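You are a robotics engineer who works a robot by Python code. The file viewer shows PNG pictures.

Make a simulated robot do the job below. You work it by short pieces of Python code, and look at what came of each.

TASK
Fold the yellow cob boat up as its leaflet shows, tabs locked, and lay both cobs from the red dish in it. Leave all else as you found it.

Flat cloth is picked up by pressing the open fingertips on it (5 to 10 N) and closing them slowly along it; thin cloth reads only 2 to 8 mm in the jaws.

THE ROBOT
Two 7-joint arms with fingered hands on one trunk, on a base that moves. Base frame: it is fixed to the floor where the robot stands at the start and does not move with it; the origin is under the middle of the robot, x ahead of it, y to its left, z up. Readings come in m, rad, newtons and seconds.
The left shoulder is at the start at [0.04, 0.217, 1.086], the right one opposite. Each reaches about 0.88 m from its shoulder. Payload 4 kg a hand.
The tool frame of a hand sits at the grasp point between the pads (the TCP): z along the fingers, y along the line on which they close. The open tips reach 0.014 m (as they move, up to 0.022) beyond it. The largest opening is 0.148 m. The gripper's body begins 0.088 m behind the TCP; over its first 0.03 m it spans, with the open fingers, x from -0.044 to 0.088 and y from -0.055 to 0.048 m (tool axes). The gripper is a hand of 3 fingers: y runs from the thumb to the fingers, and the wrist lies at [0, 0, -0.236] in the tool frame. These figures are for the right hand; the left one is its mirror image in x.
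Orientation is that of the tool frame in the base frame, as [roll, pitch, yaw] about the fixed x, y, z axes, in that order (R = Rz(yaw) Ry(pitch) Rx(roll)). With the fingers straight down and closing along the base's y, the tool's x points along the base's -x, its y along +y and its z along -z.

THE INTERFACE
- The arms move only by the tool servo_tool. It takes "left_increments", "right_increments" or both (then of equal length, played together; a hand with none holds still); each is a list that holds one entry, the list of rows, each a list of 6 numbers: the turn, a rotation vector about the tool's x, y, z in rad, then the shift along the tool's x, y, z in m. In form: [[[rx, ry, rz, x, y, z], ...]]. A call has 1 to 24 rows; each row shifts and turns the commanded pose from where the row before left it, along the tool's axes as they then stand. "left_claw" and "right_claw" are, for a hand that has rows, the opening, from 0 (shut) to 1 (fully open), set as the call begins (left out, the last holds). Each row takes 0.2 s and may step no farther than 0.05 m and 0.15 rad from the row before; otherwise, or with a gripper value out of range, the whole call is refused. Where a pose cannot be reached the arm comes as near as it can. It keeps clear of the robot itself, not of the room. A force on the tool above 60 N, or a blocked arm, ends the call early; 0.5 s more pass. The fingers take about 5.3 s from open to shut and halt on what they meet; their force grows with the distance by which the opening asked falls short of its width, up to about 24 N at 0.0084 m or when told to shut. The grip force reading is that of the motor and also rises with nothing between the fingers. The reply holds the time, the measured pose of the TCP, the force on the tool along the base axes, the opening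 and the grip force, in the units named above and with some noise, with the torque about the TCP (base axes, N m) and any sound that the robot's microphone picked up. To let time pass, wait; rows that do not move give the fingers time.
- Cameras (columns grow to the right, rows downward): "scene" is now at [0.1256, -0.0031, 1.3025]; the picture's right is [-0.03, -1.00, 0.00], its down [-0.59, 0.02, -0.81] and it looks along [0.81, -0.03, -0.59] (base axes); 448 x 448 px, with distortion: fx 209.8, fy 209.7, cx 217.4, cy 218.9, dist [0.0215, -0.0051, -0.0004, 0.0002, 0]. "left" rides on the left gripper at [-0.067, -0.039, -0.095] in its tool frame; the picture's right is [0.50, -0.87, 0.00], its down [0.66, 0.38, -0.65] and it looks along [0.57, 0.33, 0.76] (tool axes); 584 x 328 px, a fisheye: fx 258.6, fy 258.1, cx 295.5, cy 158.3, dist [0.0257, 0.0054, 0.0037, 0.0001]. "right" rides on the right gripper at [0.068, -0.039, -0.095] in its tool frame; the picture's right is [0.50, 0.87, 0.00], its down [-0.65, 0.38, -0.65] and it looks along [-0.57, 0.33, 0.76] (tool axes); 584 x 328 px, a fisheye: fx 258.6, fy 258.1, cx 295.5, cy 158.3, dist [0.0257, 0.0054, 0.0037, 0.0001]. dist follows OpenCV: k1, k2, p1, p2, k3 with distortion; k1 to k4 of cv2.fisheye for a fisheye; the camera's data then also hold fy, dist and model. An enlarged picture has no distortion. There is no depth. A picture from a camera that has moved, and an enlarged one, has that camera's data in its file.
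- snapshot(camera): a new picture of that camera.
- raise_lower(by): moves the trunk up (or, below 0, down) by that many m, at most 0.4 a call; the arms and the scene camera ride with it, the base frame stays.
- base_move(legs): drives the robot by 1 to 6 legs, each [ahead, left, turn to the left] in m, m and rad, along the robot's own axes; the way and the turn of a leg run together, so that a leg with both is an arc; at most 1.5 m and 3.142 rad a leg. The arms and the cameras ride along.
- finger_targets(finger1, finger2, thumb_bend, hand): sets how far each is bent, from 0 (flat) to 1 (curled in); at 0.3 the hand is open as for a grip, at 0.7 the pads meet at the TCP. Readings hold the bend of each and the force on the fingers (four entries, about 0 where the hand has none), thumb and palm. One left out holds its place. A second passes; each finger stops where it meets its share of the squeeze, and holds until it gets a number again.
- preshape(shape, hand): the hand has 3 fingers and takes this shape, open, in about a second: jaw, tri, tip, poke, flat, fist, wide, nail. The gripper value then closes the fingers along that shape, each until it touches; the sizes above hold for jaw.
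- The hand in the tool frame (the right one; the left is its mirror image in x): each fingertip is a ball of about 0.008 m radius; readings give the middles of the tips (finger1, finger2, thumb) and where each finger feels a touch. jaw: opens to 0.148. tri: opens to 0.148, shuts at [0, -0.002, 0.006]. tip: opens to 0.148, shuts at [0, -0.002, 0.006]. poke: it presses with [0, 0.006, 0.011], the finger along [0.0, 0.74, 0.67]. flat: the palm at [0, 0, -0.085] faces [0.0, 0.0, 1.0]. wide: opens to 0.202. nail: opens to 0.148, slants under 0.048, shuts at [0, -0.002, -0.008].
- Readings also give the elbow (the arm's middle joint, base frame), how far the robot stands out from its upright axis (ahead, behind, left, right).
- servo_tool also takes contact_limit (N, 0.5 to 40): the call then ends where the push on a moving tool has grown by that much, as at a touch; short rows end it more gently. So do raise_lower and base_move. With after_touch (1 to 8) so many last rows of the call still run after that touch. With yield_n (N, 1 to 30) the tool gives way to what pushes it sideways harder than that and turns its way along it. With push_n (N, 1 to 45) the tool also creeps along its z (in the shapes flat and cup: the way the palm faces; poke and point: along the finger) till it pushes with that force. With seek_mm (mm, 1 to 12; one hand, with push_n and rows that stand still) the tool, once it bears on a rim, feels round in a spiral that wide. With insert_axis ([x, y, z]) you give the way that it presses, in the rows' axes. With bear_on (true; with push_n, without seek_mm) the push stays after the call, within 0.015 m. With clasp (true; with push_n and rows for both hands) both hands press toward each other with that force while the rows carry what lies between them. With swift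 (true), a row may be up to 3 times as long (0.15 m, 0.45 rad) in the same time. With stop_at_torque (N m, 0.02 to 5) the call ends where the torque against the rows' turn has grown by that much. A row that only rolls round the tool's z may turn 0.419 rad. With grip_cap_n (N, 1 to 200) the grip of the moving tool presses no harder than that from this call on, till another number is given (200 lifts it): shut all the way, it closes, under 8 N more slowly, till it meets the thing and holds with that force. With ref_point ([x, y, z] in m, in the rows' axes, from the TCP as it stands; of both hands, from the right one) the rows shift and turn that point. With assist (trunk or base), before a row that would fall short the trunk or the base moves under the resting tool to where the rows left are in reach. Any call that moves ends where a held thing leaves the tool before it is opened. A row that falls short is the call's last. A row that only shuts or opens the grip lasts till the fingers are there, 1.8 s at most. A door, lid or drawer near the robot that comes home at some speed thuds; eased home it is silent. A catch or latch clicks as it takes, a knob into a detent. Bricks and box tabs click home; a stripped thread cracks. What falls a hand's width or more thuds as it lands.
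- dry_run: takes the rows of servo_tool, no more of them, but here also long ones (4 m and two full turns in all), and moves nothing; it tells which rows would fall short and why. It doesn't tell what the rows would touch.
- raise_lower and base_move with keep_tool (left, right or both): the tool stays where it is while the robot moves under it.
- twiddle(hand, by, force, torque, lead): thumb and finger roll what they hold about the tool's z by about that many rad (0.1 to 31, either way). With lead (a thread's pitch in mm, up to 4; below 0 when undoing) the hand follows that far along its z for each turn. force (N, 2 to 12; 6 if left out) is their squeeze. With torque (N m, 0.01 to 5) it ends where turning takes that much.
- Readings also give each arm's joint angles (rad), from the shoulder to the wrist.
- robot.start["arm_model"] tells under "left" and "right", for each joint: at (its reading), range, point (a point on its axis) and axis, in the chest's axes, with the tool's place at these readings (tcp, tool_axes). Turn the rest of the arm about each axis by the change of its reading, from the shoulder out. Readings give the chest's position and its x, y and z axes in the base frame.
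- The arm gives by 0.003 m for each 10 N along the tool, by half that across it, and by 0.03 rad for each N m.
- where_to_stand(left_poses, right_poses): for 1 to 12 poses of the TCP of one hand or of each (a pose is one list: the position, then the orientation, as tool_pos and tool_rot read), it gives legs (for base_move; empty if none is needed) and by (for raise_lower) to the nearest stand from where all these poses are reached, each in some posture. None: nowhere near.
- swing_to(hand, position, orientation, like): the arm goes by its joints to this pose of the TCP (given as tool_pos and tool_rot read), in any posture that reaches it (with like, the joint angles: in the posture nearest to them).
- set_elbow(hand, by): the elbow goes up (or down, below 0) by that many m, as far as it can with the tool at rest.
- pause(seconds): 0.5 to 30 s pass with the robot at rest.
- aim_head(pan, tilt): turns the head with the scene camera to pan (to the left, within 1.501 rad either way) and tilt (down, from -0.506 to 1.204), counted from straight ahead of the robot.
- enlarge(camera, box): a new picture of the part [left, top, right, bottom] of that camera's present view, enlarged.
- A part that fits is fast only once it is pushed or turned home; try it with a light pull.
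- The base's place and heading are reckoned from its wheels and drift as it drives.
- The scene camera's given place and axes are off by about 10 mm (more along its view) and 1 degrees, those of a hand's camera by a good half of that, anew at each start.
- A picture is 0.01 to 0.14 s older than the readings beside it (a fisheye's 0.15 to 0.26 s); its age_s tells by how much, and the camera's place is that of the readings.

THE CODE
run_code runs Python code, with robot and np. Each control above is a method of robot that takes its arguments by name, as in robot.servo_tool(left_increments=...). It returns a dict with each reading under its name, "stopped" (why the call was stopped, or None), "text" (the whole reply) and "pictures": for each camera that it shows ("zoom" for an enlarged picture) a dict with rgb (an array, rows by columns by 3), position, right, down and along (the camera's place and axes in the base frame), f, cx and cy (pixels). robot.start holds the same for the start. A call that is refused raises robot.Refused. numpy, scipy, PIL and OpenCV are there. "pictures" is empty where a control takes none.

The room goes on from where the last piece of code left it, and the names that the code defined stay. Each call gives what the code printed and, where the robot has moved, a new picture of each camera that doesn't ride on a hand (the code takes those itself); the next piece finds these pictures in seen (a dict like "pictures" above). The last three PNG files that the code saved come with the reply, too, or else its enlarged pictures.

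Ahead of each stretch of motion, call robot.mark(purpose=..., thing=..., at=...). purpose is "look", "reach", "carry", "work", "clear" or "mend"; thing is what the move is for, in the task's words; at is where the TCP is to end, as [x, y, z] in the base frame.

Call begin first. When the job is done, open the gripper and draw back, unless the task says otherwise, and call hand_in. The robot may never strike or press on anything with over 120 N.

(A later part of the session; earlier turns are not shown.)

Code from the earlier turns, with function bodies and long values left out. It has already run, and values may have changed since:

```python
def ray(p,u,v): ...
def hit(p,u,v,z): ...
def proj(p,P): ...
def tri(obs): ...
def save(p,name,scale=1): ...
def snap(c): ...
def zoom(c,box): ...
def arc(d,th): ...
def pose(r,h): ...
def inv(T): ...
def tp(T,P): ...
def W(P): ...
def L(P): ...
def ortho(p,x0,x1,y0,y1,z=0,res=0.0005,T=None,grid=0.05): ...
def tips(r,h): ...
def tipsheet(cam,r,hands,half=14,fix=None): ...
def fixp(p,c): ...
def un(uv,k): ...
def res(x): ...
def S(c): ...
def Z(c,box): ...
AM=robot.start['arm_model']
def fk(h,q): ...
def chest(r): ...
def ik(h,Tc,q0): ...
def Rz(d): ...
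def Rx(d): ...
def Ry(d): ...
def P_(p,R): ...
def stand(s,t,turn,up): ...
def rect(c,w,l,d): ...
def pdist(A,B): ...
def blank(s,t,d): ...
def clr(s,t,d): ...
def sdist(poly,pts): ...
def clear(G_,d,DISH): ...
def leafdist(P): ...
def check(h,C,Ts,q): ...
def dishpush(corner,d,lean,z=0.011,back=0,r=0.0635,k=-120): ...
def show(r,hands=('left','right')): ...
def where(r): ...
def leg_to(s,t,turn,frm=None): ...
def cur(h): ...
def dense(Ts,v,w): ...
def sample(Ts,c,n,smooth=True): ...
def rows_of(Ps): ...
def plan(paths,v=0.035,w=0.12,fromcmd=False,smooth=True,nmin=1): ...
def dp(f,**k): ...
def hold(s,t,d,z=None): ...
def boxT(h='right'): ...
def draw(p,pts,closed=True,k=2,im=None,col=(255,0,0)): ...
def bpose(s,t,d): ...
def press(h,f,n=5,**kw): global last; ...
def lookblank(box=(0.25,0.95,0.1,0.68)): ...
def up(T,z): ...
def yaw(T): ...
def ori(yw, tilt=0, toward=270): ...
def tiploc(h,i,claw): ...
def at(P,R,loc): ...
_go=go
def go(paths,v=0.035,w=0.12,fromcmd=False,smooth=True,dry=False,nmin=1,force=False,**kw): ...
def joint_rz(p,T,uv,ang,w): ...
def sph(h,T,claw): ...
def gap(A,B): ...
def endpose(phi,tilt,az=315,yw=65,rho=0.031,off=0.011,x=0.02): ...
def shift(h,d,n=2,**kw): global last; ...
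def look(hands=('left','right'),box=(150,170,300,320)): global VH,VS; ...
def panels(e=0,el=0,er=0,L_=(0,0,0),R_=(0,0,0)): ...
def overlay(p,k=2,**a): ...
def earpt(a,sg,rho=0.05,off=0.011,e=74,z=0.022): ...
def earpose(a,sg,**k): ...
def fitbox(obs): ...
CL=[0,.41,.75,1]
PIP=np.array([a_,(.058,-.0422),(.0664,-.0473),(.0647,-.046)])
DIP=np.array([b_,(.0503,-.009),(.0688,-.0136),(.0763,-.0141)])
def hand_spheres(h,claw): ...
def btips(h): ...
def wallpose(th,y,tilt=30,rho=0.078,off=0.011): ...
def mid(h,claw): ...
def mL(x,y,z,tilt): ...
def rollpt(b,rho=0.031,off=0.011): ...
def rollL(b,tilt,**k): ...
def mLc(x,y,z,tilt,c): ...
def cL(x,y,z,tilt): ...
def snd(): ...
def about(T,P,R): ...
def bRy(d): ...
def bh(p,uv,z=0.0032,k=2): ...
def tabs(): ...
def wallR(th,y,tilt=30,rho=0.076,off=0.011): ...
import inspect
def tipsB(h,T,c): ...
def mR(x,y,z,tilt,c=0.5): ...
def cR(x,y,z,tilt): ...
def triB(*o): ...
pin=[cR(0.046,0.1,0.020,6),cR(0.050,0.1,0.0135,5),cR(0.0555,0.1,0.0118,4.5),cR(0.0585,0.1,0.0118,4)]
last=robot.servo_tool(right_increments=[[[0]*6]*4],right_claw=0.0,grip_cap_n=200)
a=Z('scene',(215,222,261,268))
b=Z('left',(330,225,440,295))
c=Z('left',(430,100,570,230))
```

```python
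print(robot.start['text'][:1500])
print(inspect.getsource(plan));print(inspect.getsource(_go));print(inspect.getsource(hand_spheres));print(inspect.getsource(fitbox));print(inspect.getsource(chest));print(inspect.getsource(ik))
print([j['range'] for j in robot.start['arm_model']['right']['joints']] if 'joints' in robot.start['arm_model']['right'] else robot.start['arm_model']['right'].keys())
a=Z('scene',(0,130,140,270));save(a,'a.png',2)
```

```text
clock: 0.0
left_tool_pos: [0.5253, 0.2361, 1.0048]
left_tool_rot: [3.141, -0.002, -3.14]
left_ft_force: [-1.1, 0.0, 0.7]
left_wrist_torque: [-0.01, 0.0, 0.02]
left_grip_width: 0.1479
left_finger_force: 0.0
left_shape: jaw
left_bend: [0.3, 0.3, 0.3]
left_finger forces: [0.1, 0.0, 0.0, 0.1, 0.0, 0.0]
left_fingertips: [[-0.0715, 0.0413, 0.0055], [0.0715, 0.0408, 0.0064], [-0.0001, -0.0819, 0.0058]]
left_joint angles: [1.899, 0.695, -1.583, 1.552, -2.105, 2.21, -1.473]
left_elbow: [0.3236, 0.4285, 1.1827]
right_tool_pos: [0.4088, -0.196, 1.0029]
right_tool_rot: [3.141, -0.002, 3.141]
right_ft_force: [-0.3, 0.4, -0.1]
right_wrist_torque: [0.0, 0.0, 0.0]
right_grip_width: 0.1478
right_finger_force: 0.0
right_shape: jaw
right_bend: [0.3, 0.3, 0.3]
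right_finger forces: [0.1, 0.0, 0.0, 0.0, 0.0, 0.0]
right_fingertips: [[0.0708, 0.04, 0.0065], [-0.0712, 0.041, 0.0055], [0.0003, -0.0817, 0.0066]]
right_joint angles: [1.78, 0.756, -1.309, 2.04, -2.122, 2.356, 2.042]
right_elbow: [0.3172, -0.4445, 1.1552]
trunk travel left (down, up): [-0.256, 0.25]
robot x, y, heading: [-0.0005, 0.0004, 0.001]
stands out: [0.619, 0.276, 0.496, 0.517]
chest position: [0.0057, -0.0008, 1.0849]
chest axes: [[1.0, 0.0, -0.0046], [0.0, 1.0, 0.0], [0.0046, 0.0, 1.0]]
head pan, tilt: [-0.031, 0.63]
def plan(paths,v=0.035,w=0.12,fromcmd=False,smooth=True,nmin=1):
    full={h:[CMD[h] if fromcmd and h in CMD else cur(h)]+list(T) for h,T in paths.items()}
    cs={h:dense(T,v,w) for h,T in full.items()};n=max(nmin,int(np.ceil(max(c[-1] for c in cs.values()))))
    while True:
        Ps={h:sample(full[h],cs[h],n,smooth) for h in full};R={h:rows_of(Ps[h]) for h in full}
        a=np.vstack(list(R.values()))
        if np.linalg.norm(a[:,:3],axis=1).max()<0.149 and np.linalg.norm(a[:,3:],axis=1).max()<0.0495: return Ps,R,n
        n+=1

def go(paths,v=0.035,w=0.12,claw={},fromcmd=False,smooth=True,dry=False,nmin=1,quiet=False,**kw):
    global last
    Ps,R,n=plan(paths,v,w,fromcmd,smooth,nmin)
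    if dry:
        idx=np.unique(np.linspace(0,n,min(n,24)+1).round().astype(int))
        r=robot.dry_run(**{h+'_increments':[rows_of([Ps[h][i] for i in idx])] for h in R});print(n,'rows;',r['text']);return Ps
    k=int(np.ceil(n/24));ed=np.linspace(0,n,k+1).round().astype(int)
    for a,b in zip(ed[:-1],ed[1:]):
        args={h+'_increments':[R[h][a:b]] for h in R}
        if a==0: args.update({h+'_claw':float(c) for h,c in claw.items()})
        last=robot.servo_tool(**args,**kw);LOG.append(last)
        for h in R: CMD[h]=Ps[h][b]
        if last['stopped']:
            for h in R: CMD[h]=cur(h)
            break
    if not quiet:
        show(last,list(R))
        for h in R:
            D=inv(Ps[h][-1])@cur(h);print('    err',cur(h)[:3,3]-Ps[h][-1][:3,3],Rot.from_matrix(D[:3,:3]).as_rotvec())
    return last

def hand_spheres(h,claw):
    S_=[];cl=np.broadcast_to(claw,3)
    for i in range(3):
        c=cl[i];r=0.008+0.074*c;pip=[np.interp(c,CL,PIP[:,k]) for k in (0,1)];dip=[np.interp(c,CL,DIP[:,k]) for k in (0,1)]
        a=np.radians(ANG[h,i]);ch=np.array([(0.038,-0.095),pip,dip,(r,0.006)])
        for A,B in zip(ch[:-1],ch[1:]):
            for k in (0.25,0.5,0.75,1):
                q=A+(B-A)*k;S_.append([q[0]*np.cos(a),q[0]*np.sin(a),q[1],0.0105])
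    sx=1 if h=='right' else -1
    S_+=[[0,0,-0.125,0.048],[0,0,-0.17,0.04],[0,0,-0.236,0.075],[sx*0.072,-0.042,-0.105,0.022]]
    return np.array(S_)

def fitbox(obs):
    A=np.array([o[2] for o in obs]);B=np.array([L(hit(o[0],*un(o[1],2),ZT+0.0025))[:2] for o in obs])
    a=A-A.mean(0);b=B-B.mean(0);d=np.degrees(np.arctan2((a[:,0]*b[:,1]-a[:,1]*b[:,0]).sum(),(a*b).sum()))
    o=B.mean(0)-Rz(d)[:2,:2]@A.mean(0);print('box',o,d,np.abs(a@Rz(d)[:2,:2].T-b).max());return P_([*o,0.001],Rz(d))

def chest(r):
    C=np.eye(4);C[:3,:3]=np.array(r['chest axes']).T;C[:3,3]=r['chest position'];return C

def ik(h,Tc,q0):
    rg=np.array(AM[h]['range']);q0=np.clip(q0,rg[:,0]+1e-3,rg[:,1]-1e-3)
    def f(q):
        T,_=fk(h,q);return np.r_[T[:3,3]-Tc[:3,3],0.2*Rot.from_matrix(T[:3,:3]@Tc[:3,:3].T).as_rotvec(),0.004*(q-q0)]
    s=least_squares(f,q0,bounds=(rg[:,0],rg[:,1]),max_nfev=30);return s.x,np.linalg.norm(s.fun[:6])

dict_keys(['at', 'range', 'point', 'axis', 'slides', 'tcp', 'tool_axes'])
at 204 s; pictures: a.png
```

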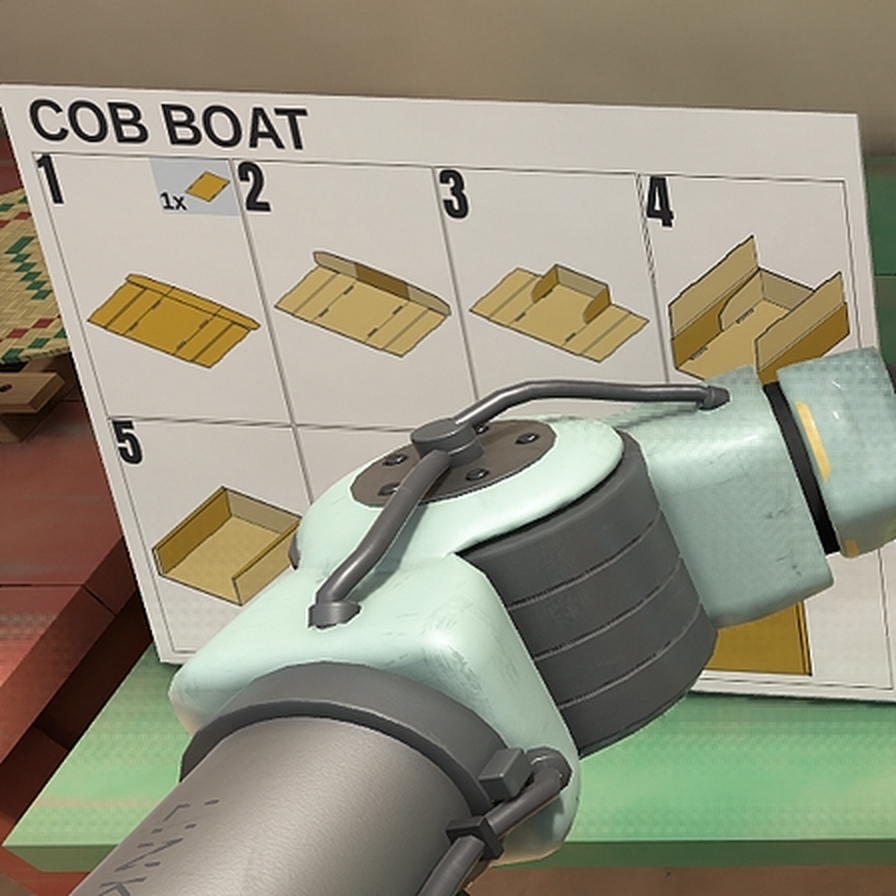

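```python
print(np.round(AM['right']['range'],2).tolist())
p=S('scene');Cn=chest(last)
for z in (0.15,0.25,0.35):
    print(z,[ (inv(Cn)@np.r_[hit(p,u,v,z),1])[:2].round(3).tolist() for u,v in [(78,410),(95,365),(130,322),(160,315),(270,311),(300,322),(335,370),(346,405)]])
print('leg foot',[L(hit(p,u,v,0)).round(3).tolist() for u,v in [(248,310),(258,311)]],'leg top',[L(hit(p,u,v,0.77)).round(3).tolist() for u,v in [(260,265),(279,265)]])
qR=np.array(last['right_joint angles']);qL=np.array(last['left_joint angles'])
Ts=[P_([0.755,0.378,0.018],ori(0)),P_([0.54,0.275,0.018],ori(0)),P_([0.60,0.37,0.03],ori(-13)),P_([0.70,0.25,0.11],ori(-10)),P_([0.80,0.13,0.04],ori(-4,20,0)),P_([0.69,0.35,0.03],ori(-13)),P_([0.865,0.125,0.04],ori(-4,20,180))]
for st in [(0.62,-0.30,20,0.105),(0.60,-0.33,30,0.105),(0.55,-0.30,15,0.105)]:
    print(st);check('right',stand(*st),Ts,qR)
```

```text
[[-1.15, 2.97], [-0.4, 2.57], [-2.57, 2.57], [0.03, 2.51], [-2.86, 2.86], [-2.86, 2.86], [-3.0, 3.0]]
0.15 [[0.117, 0.602], [0.276, 0.583], [0.463, 0.459], [0.492, 0.3], [0.486, -0.322], [0.422, -0.475], [0.205, -0.577], [0.08, -0.573]]
0.25 [[0.116, 0.554], [0.263, 0.537], [0.435, 0.422], [0.461, 0.276], [0.455, -0.297], [0.397, -0.437], [0.197, -0.531], [0.082, -0.527]]
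0.35 [[0.115, 0.505], [0.249, 0.49], [0.406, 0.386], [0.43, 0.252], [0.425, -0.271], [0.372, -0.399], [0.189, -0.485], [0.084, -0.482]]
leg foot [[0.892, 0.093, -0.8], [0.955, 0.086, -0.8]] leg top [[0.833, -0.005, -0.03], [0.897, -0.005, -0.03]]
(0.62, -0.3, 20, 0.105)
[0.755 0.378 0.018] err 0.0001 [ 1.27  0.7  -1.46  1.07 -2.23  1.67  1.79] reach 0.585 elb [0.91 0.15 0.31] leaf: fore 0.337 up 0.486 hand 0.337
[0.54  0.275 0.018] err 0.0001 [ 1.26  0.37 -1.48  1.28 -2.39  1.78  2.28] reach 0.554 elb [0.79 0.16 0.29] leaf: fore 0.102 up 0.367 hand 0.102
[0.6  0.37 0.03] err 0.0001 [ 1.31  0.36 -1.43  0.87 -2.32  1.75  2.12] reach 0.609 elb [0.79 0.17 0.31] leaf: fore 0.195 up 0.363 hand 0.195
[0.7  0.25 0.11] err 0.0001 [ 1.36  0.84 -1.41  1.79 -2.34  1.96  2.39] reach 0.454 elb [0.96 0.14 0.34] leaf: fore 0.275 up 0.528 hand 0.260
[0.8  0.13 0.04] err 0.0002 [ 1.04  1.4  -1.47  2.21 -2.06  1.14  2.47] reach 0.351 elb [1.12 0.01 0.35] leaf: fore 0.455 up 0.581 hand 0.367
[0.69 0.35 0.03] err 0.0003 [ 1.39  0.64 -1.67  1.21 -2.1   1.59  2.26] reach 0.565 elb [0.89 0.16 0.33] leaf: fore 0.267 up 0.464 hand 0.267
[0.865 0.125 0.04 ] err 0.0002 [ 1.46  1.12 -1.95  2.25 -2.55  1.94  2.56] reach 0.340 elb [1.04 0.09 0.36] leaf: fore 0.364 up 0.576 hand 0.364
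(0.6, -0.33, 30, 0.105)
[0.755 0.378 0.018] err 0.0001 [ 1.22  0.95 -1.42  1.1  -2.17  1.63  1.75] reach 0.581 elb [0.9  0.15 0.32] leaf: fore 0.337 up 0.473 hand 0.337
[0.54  0.275 0.018] err 0.0001 [ 1.23  0.65 -1.43  1.4  -2.36  1.75  2.3 ] reach 0.533 elb [0.79 0.17 0.29] leaf: fore 0.102 up 0.367 hand 0.102
[0.6  0.37 0.03] err 0.0001 [ 1.27  0.65 -1.4   1.   -2.3   1.73  2.13] reach 0.595 elb [0.79 0.17 0.31] leaf: fore 0.195 up 0.364 hand 0.195
[0.7  0.25 0.11] err 0.0001 [ 1.31  1.12 -1.37  1.83 -2.3   1.91  2.35] reach 0.445 elb [0.95 0.13 0.35] leaf: fore 0.275 up 0.517 hand 0.260
[0.8  0.13 0.04] err 0.0002 [ 1.16  1.66 -1.69  2.17 -1.9   0.96  2.36] reach 0.361 elb [ 1.09 -0.01  0.39] leaf: fore 0.455 up 0.554 hand 0.367
[0.69 0.35 0.03] err 0.0002 [ 1.46  0.9  -1.82  1.27 -1.96  1.46  2.27] reach 0.557 elb [0.88 0.16 0.36] leaf: fore 0.267 up 0.456 hand 0.267
[0.865 0.125 0.04 ] err 0.0002 [ 1.48  1.41 -1.99  2.26 -2.56  1.88  2.49] reach 0.338 elb [1.03 0.06 0.37] leaf: fore 0.364 up 0.553 hand 0.364
(0.55, -0.3, 15, 0.105)
[0.755 0.378 0.018] err 0.0002 [ 1.28  0.68 -1.47  0.96 -2.21  1.66  1.62] reach 0.599 elb [0.87 0.13 0.31] leaf: fore 0.337 up 0.452 hand 0.337
[0.54  0.275 0.018] err 0.0001 [ 1.25  0.43 -1.47  1.35 -2.39  1.78  2.2 ] reach 0.542 elb [0.78 0.14 0.29] leaf: fore 0.102 up 0.363 hand 0.102
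[0.6  0.37 0.03] err 0.0001 [ 1.3   0.39 -1.43  0.89 -2.32  1.75  2.02] reach 0.607 elb [0.77 0.15 0.3 ] leaf: fore 0.195 up 0.349 hand 0.195
[0.7  0.25 0.11] err 0.0001 [ 1.36  0.88 -1.41  1.76 -2.33  1.94  2.24] reach 0.460 elb [0.94 0.1  0.34] leaf: fore 0.275 up 0.513 hand 0.260
[0.8  0.13 0.04] err 0.0002 [ 1.07  1.44 -1.48  2.09 -1.91  1.15  2.17] reach 0.383 elb [ 1.08 -0.05  0.36] leaf: fore 0.455 up 0.555 hand 0.367
[0.69 0.35 0.03] err 0.0002 [ 1.4   0.65 -1.7   1.17 -2.06  1.56  2.13] reach 0.572 elb [0.86 0.14 0.34] leaf: fore 0.267 up 0.444 hand 0.267
[0.865 0.125 0.04 ] err 0.0002 [ 1.48  1.2  -1.95  2.19 -2.57  1.89  2.37] reach 0.357 elb [1.03 0.03 0.37] leaf: fore 0.364 up 0.554 hand 0.364
at 204 s; pictures: none, as the robot has not moved
```

```python
c=cur('left')
pl=[P_(c[:3,3]+[0,0,0.075],c[:3,:3]),P_([0.58,0.045,0.14],ori(75)),P_([0.44,-0.06,0.17],ori(100))]
C0=stand(0.689,-0.452,1.8,0.105)
check('left',C0,pl,qL)
robot.mark(purpose='clear',thing='yellow cob boat',at=W(pl[-1][:3,3]).tolist())
go({'left':pl},v=0.035)
show(last,['right'])
look(box=(170,190,290,310))
```

```text
[0.643 0.087 0.089] err 0.0000 [ 1.38  0.21 -1.48  1.37 -2.42  1.97 -0.11] reach 0.540 elb [ 0.41 -0.06  0.33] leaf: fore 0.258 up 0.305 hand 0.214
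[0.58  0.045 0.14 ] err 0.0001 [ 1.4   0.43 -1.38  1.69 -2.43  2.12  0.21] reach 0.477 elb [ 0.33 -0.08  0.34] leaf: fore 0.275 up 0.333 hand 0.183
[ 0.44 -0.06  0.17] err 0.0001 [ 1.34  0.9  -1.21  2.17 -2.4   2.26  0.58] reach 0.361 elb [ 0.2  -0.18  0.34] leaf: fore 0.346 up 0.422 hand 0.215
t 206.2 stopped: None
  extra {'right_touch': [None, None, [-0.0001, -0.0116, 0.0033]], "left joints allow a turn about the tool's z of": [3.84, -2.793]}
  left tcp [ 0.4378 -0.0584  0.1688] F [ 0.5 -0.1  0.3] w 0.147 ff [0.0, 0.0, 0.0, 0.0, 0.0, 0.0] q [ 1.38  0.89 -1.25  2.18 -2.4   2.26  0.6 ] elb [ 0.19 -0.18  0.35]
    tips [[0.3754, -0.1109, 0.1641], [0.5146, -0.0864, 0.1608], [0.4238, 0.0221, 0.163]]
    err [-0.0022  0.0016 -0.0012] [ 0.0016 -0.019   0.0032]
t 206.2 stopped: None
  extra {'right_touch': [None, None, [-0.0001, -0.0116, 0.0033]], "left joints allow a turn about the tool's z of": [3.84, -2.793]}
  right tcp [0.7601 0.0606 0.0198] F [ 0.4 -1.6  1.9] w 0.013 ff [0.0, 0.0, 0.0, 0.0, 18.1, 0.1] q [ 1.25  0.44 -1.5   1.58 -2.37  1.74  2.24] elb [ 1.02 -0.08  0.29]
    tips [[0.7592, 0.0566, 0.0154], [0.7598, 0.0658, 0.0141], [0.7767, 0.0599, 0.0162]]
at 206 s; pictures: scene, a.png, b.png, c.png
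```

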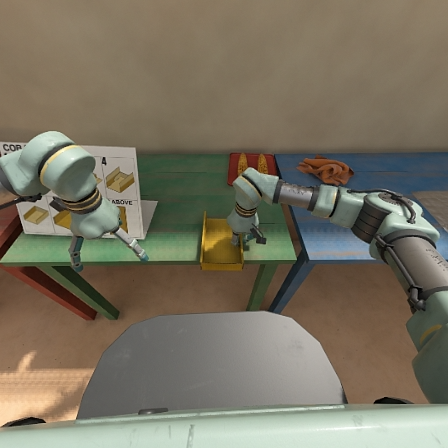

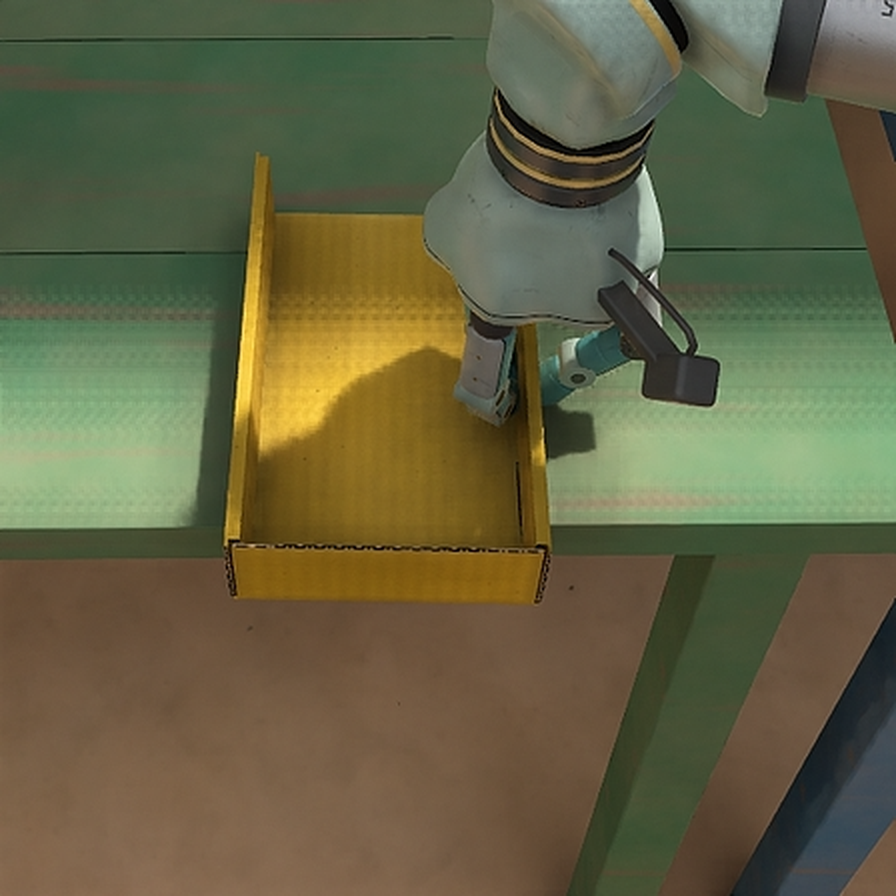

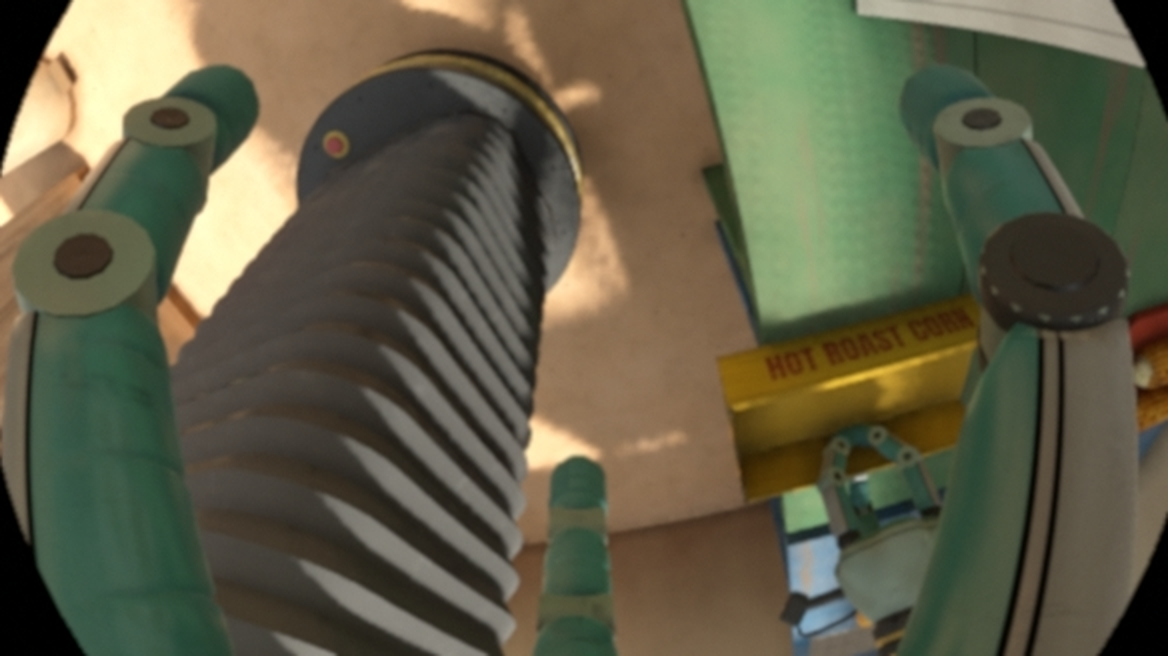

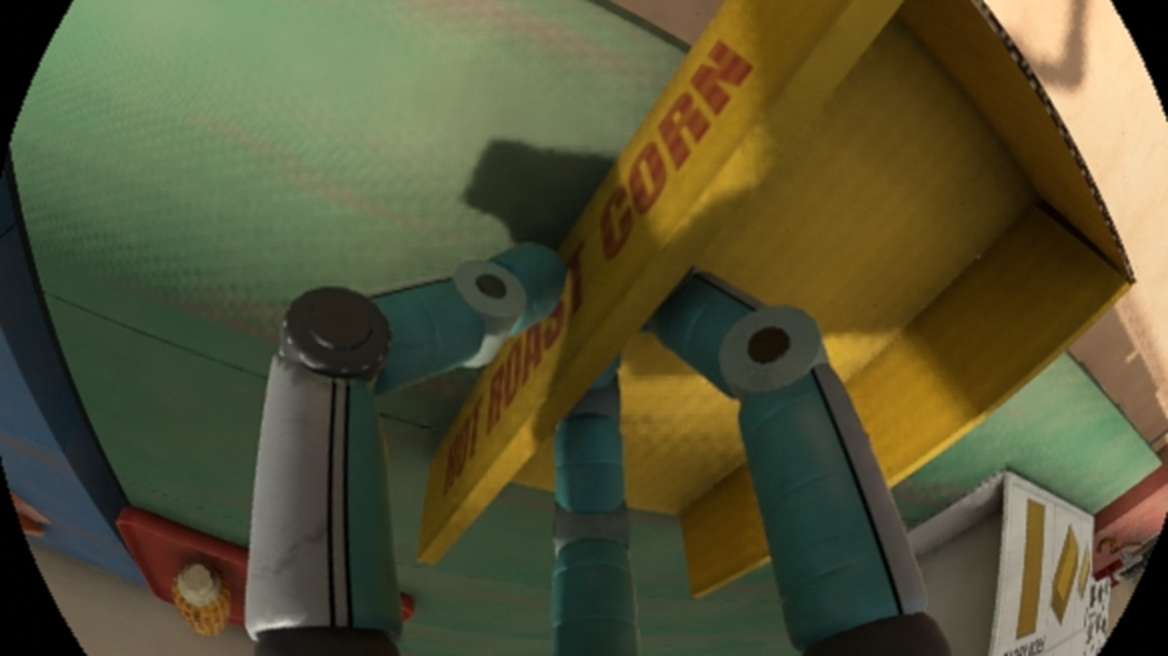

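```python
BX=fitbox([(VS,(231,600),(-0.0645,-0.001)),(VS,(542,604),(0.0645,-0.001)),(VS,(276,212),(-0.0575,0.212))])
BX2=P_([0.822,0.022,0.001],Rz(-4))
c=cur('right');T1=BX2@inv(BX)@c
robot.mark(purpose='carry',thing='yellow cob boat',at=W(T1[:3,3]).tolist())
d=T1[:3,3]-c[:3,3]
go({'right':[P_(c[:3,3]+0.12*d+[0,0,0.004],c[:3,:3]),P_(c[:3,3]+0.88*d+[0,0,0.004],T1[:3,:3]),T1]},v=0.016)
snd();look(['right'],box=(205,165,335,295))
```

```text
box [ 0.7032 -0.0383] -2.0524680880496353 0.00053724137785921
t 208.5 stopped: None
  extra {'right_touch': [None, None, [-0.0002, -0.0119, 0.0028]], "right joints allow a turn about the tool's z of": [1.396, -5.061]}
  right tcp [0.8817 0.1178 0.0208] F [-0.1 -0.3 -0.2] w 0.013 ff [0.0, 0.0, 0.0, 0.0, 18.1, 0.0] q [ 1.27  0.61 -1.48  1.38 -2.26  1.67  1.93] elb [ 1.08 -0.1   0.3 ]
    tips [[0.8806, 0.1139, 0.0163], [0.8816, 0.1231, 0.0151], [0.8982, 0.1165, 0.0172]]
    err [-0.0005 -0.001   0.001 ] [-0.002  -0.0022  0.0029]
[]
at 208 s; pictures: scene, a.png, b.png
```

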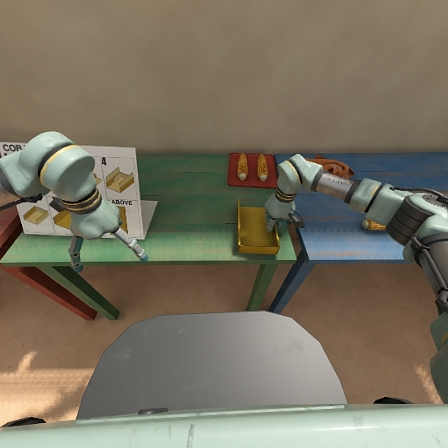

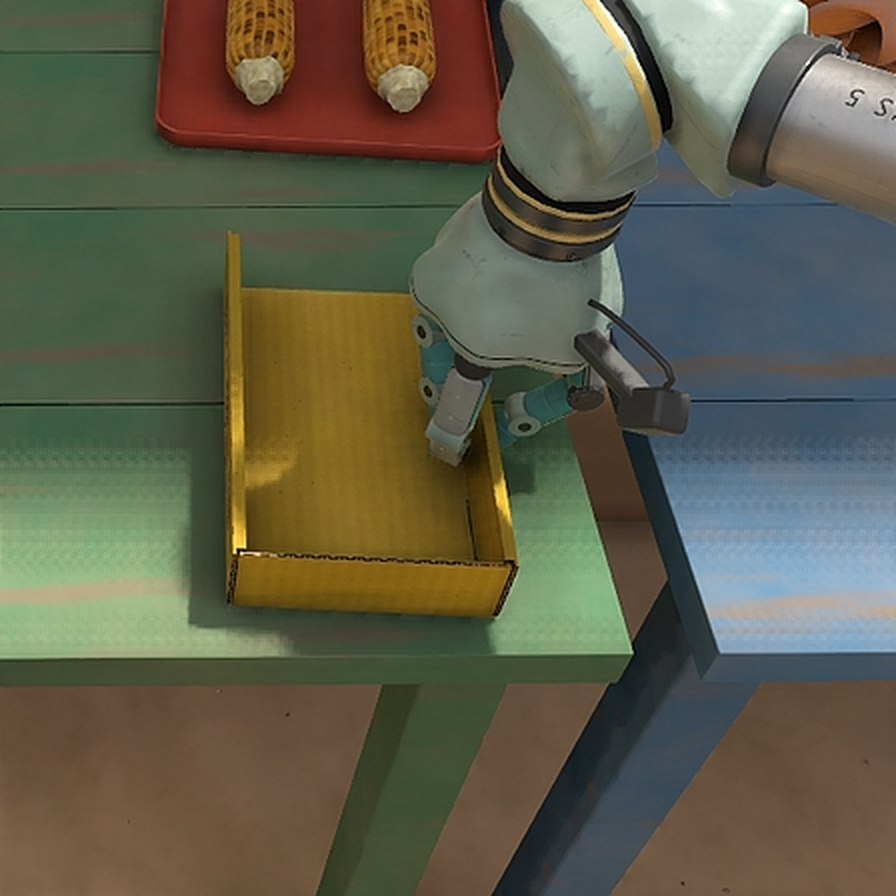

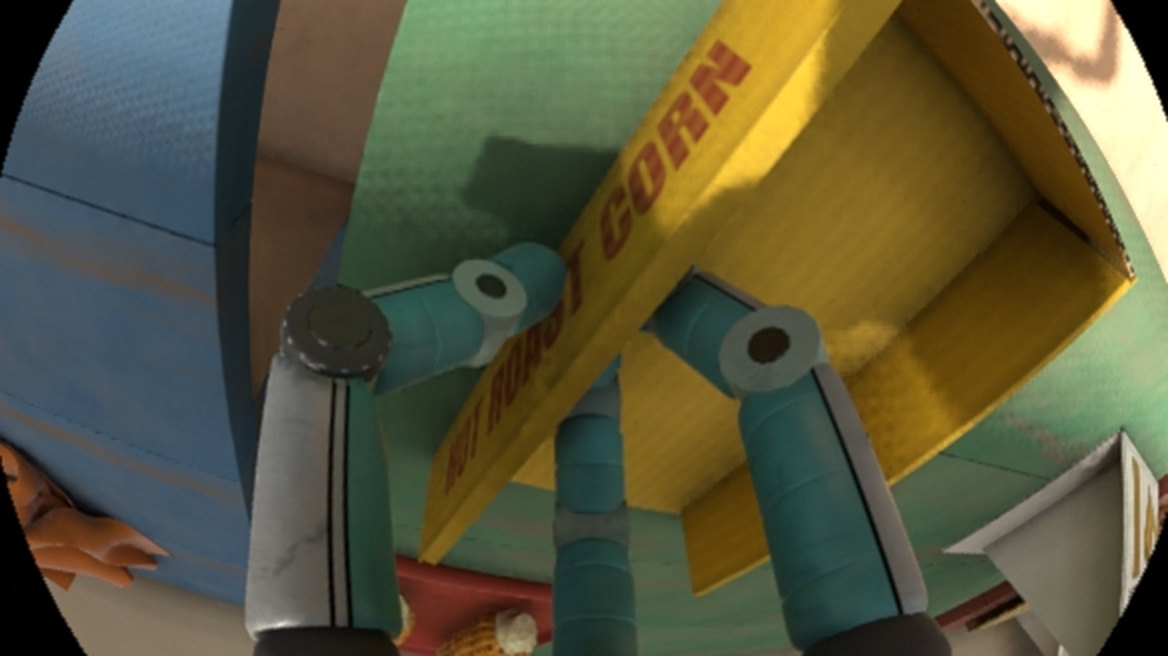

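```python
c=cur('right')
robot.mark(purpose='clear',thing='yellow cob boat',at=W(c[:3,3]+[0,0,0.09]).tolist())
shift('right',np.array([0,0,-0.0012]),n=6,right_claw=0.3)
snd();look(['right','left'],box=(225,185,305,265))
a=Z('left',(400,160,520,260));save(a,'c.png',2)
```

```text
t 211.7 stopped: None
  extra {"right joints allow a turn about the tool's z of": [1.396, -5.061]}
  right tcp [0.8832 0.1176 0.0178] F [-0.3  0.1 -0.4] w 0.0442 ff [0.0, 0.0, 0.0, 0.1, 0.1, 0.1] q [ 1.27  0.61 -1.48  1.38 -2.26  1.66  1.93] elb [ 1.08 -0.1   0.3 ]
    tips [[0.8655, 0.0934, 0.0134], [0.87, 0.1446, 0.0126], [0.9131, 0.1153, 0.01]]
[]
at 212 s; pictures: scene, a.png, b.png, c.png
```

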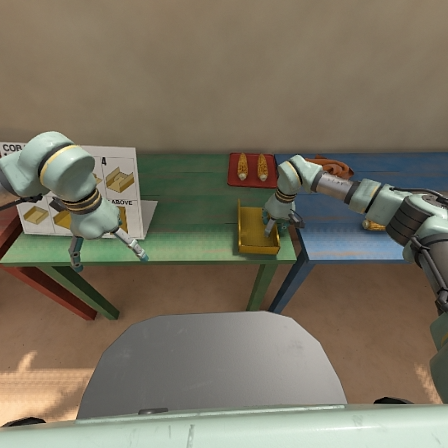

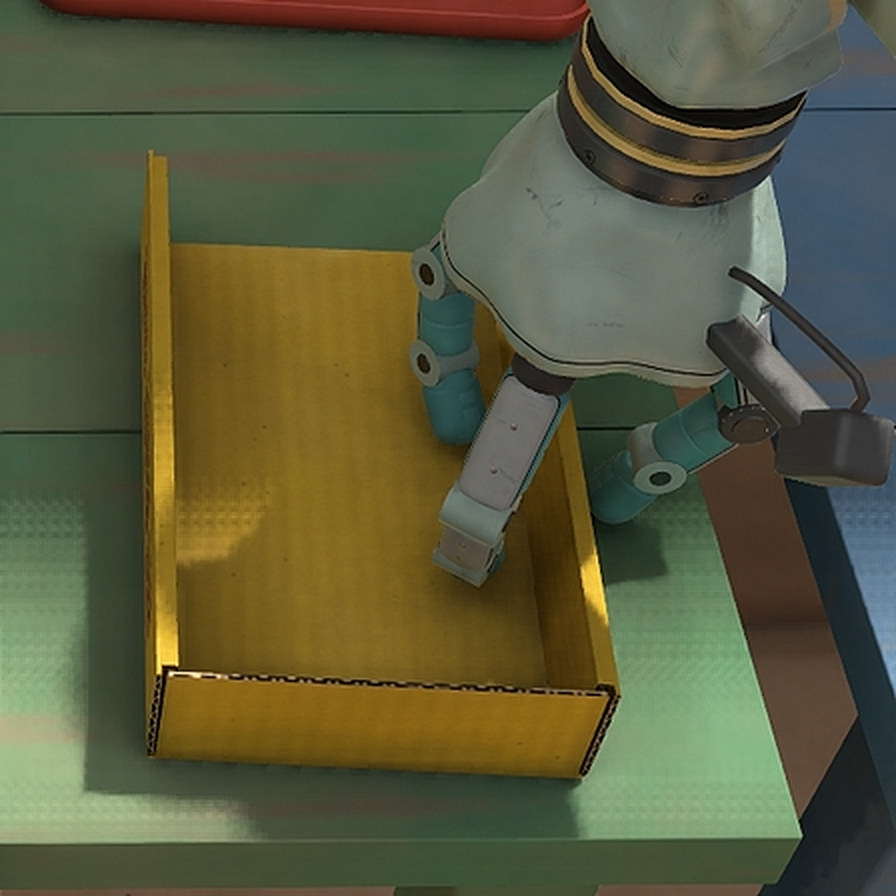

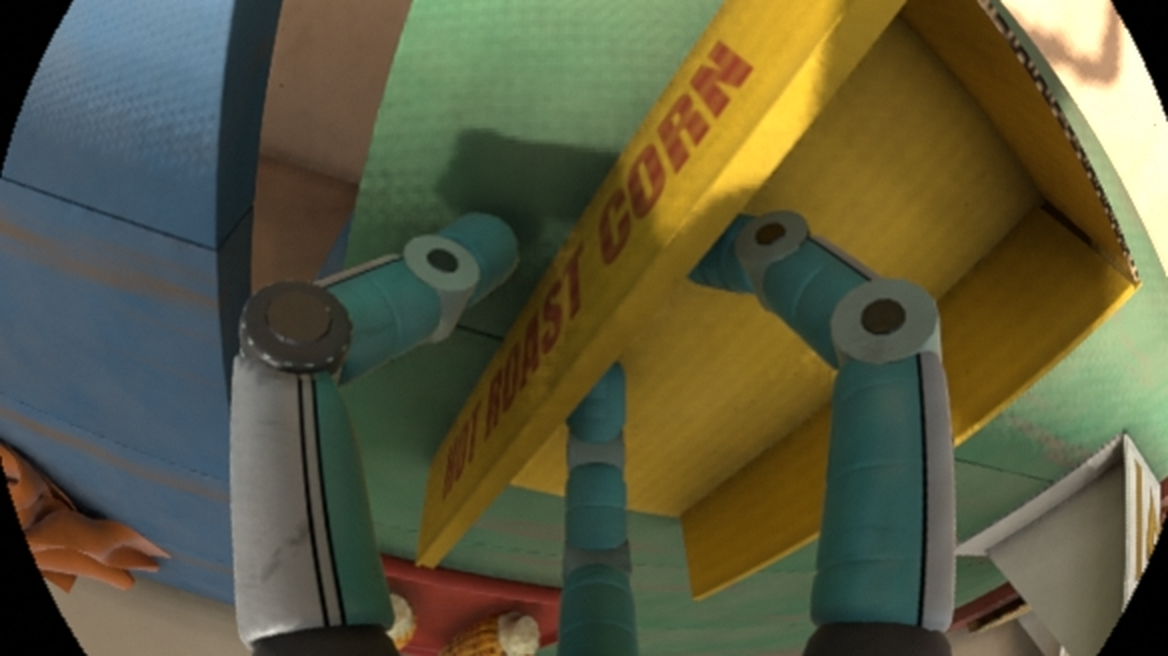

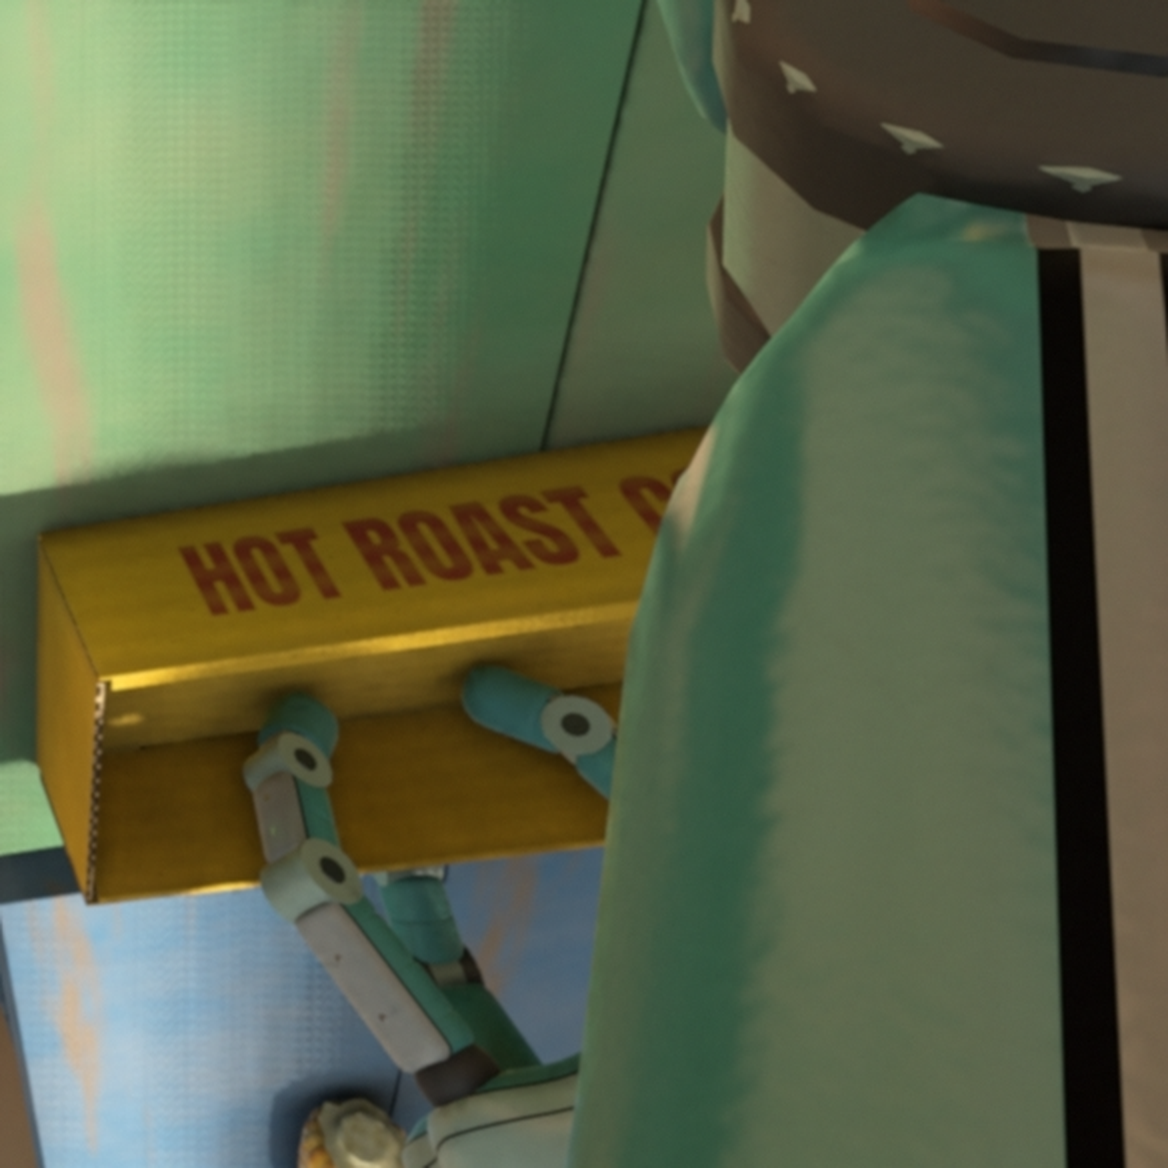

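```python
BX=fitbox([(VS,(148,758),(-0.0645,-0.001)),(VS,(585,778),(0.0645,-0.001)),(VS,(171,243),(-0.0575,0.212))])
print('flap foot',bh(VS,(546,680)).round(4),bh(VS,(526,530)).round(4),bh(VS,(497,340)).round(4))
D=Z('scene',(222,138,284,200));save(D,'a.png',2)
o=ortho(D,0.70,1.0,0.32,0.62,0.013,0.0004)
from PIL import Image
Image.fromarray(o).save('b.png') if isinstance(o,np.ndarray) else o.save('b.png')
print(CL,PIP,DIP)
```

```text
box [0.8237 0.0203] -4.683783615935239 0.0015102259324663442
flap foot [0.0557 0.0338 0.0022] [0.0556 0.0908 0.0022] [0.0541 0.172  0.0022]
[0, 0.41, 0.75, 1] [[ 0.0381 -0.0376]
 [ 0.058  -0.0422]
 [ 0.0664 -0.0473]
 [ 0.0647 -0.046 ]] [[ 0.0215 -0.0072]
 [ 0.0503 -0.009 ]
 [ 0.0688 -0.0136]
 [ 0.0763 -0.0141]]
at 212 s; pictures: a.png, b.png
```

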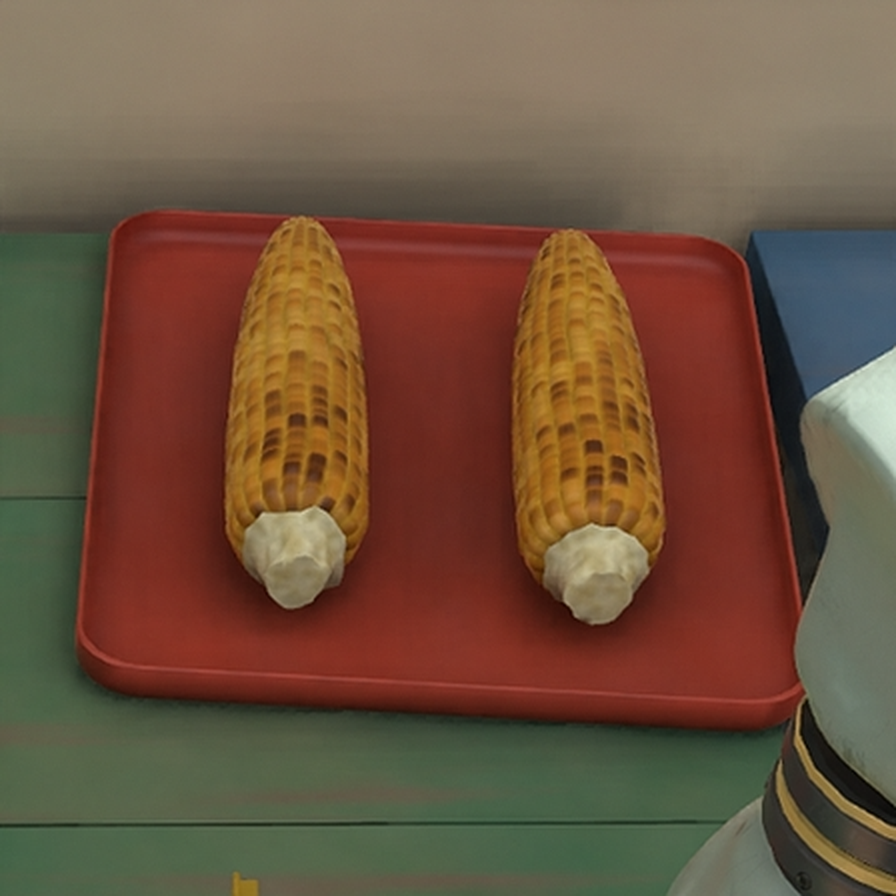

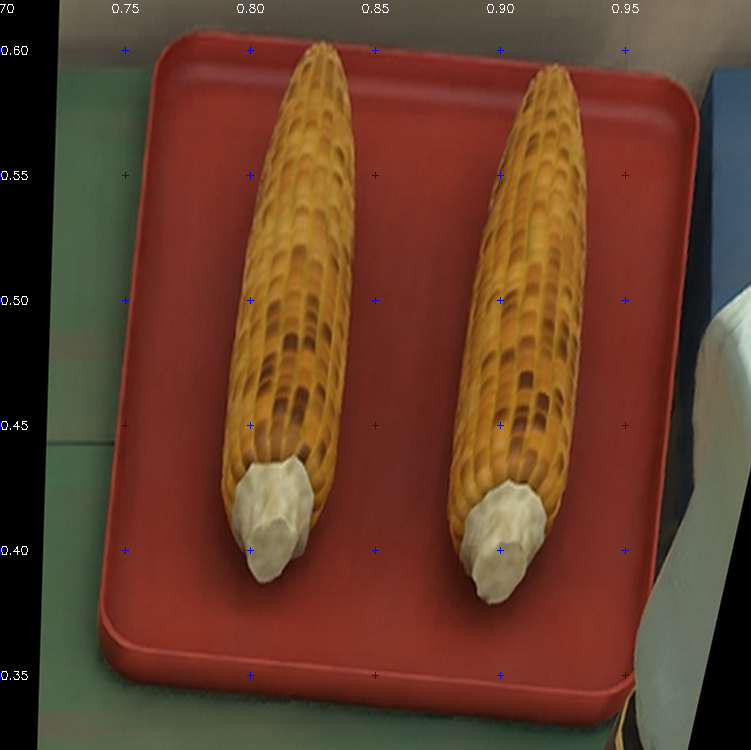

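```python
P0=Z('scene',(205,165,335,295));save(P0,'a.png',2)
print('slot before',bh(P0,(467,502)).round(4),bh(P0,(473,555)).round(4),'corners',bh(P0,(227,604)).round(4),bh(P0,(497,617)).round(4))
a=Z('scene',(258,222,288,252));save(a,'b.png',2)
a=Z('left',(405,212,455,242));save(a,'c.png',2)
```

```text
slot before [0.0549 0.0669 0.0022] [0.0545 0.0348 0.0022] corners [-0.0661 -0.0015  0.0022] [0.0621 0.0001 0.0022]
at 212 s; pictures: a.png, b.png, c.png
```

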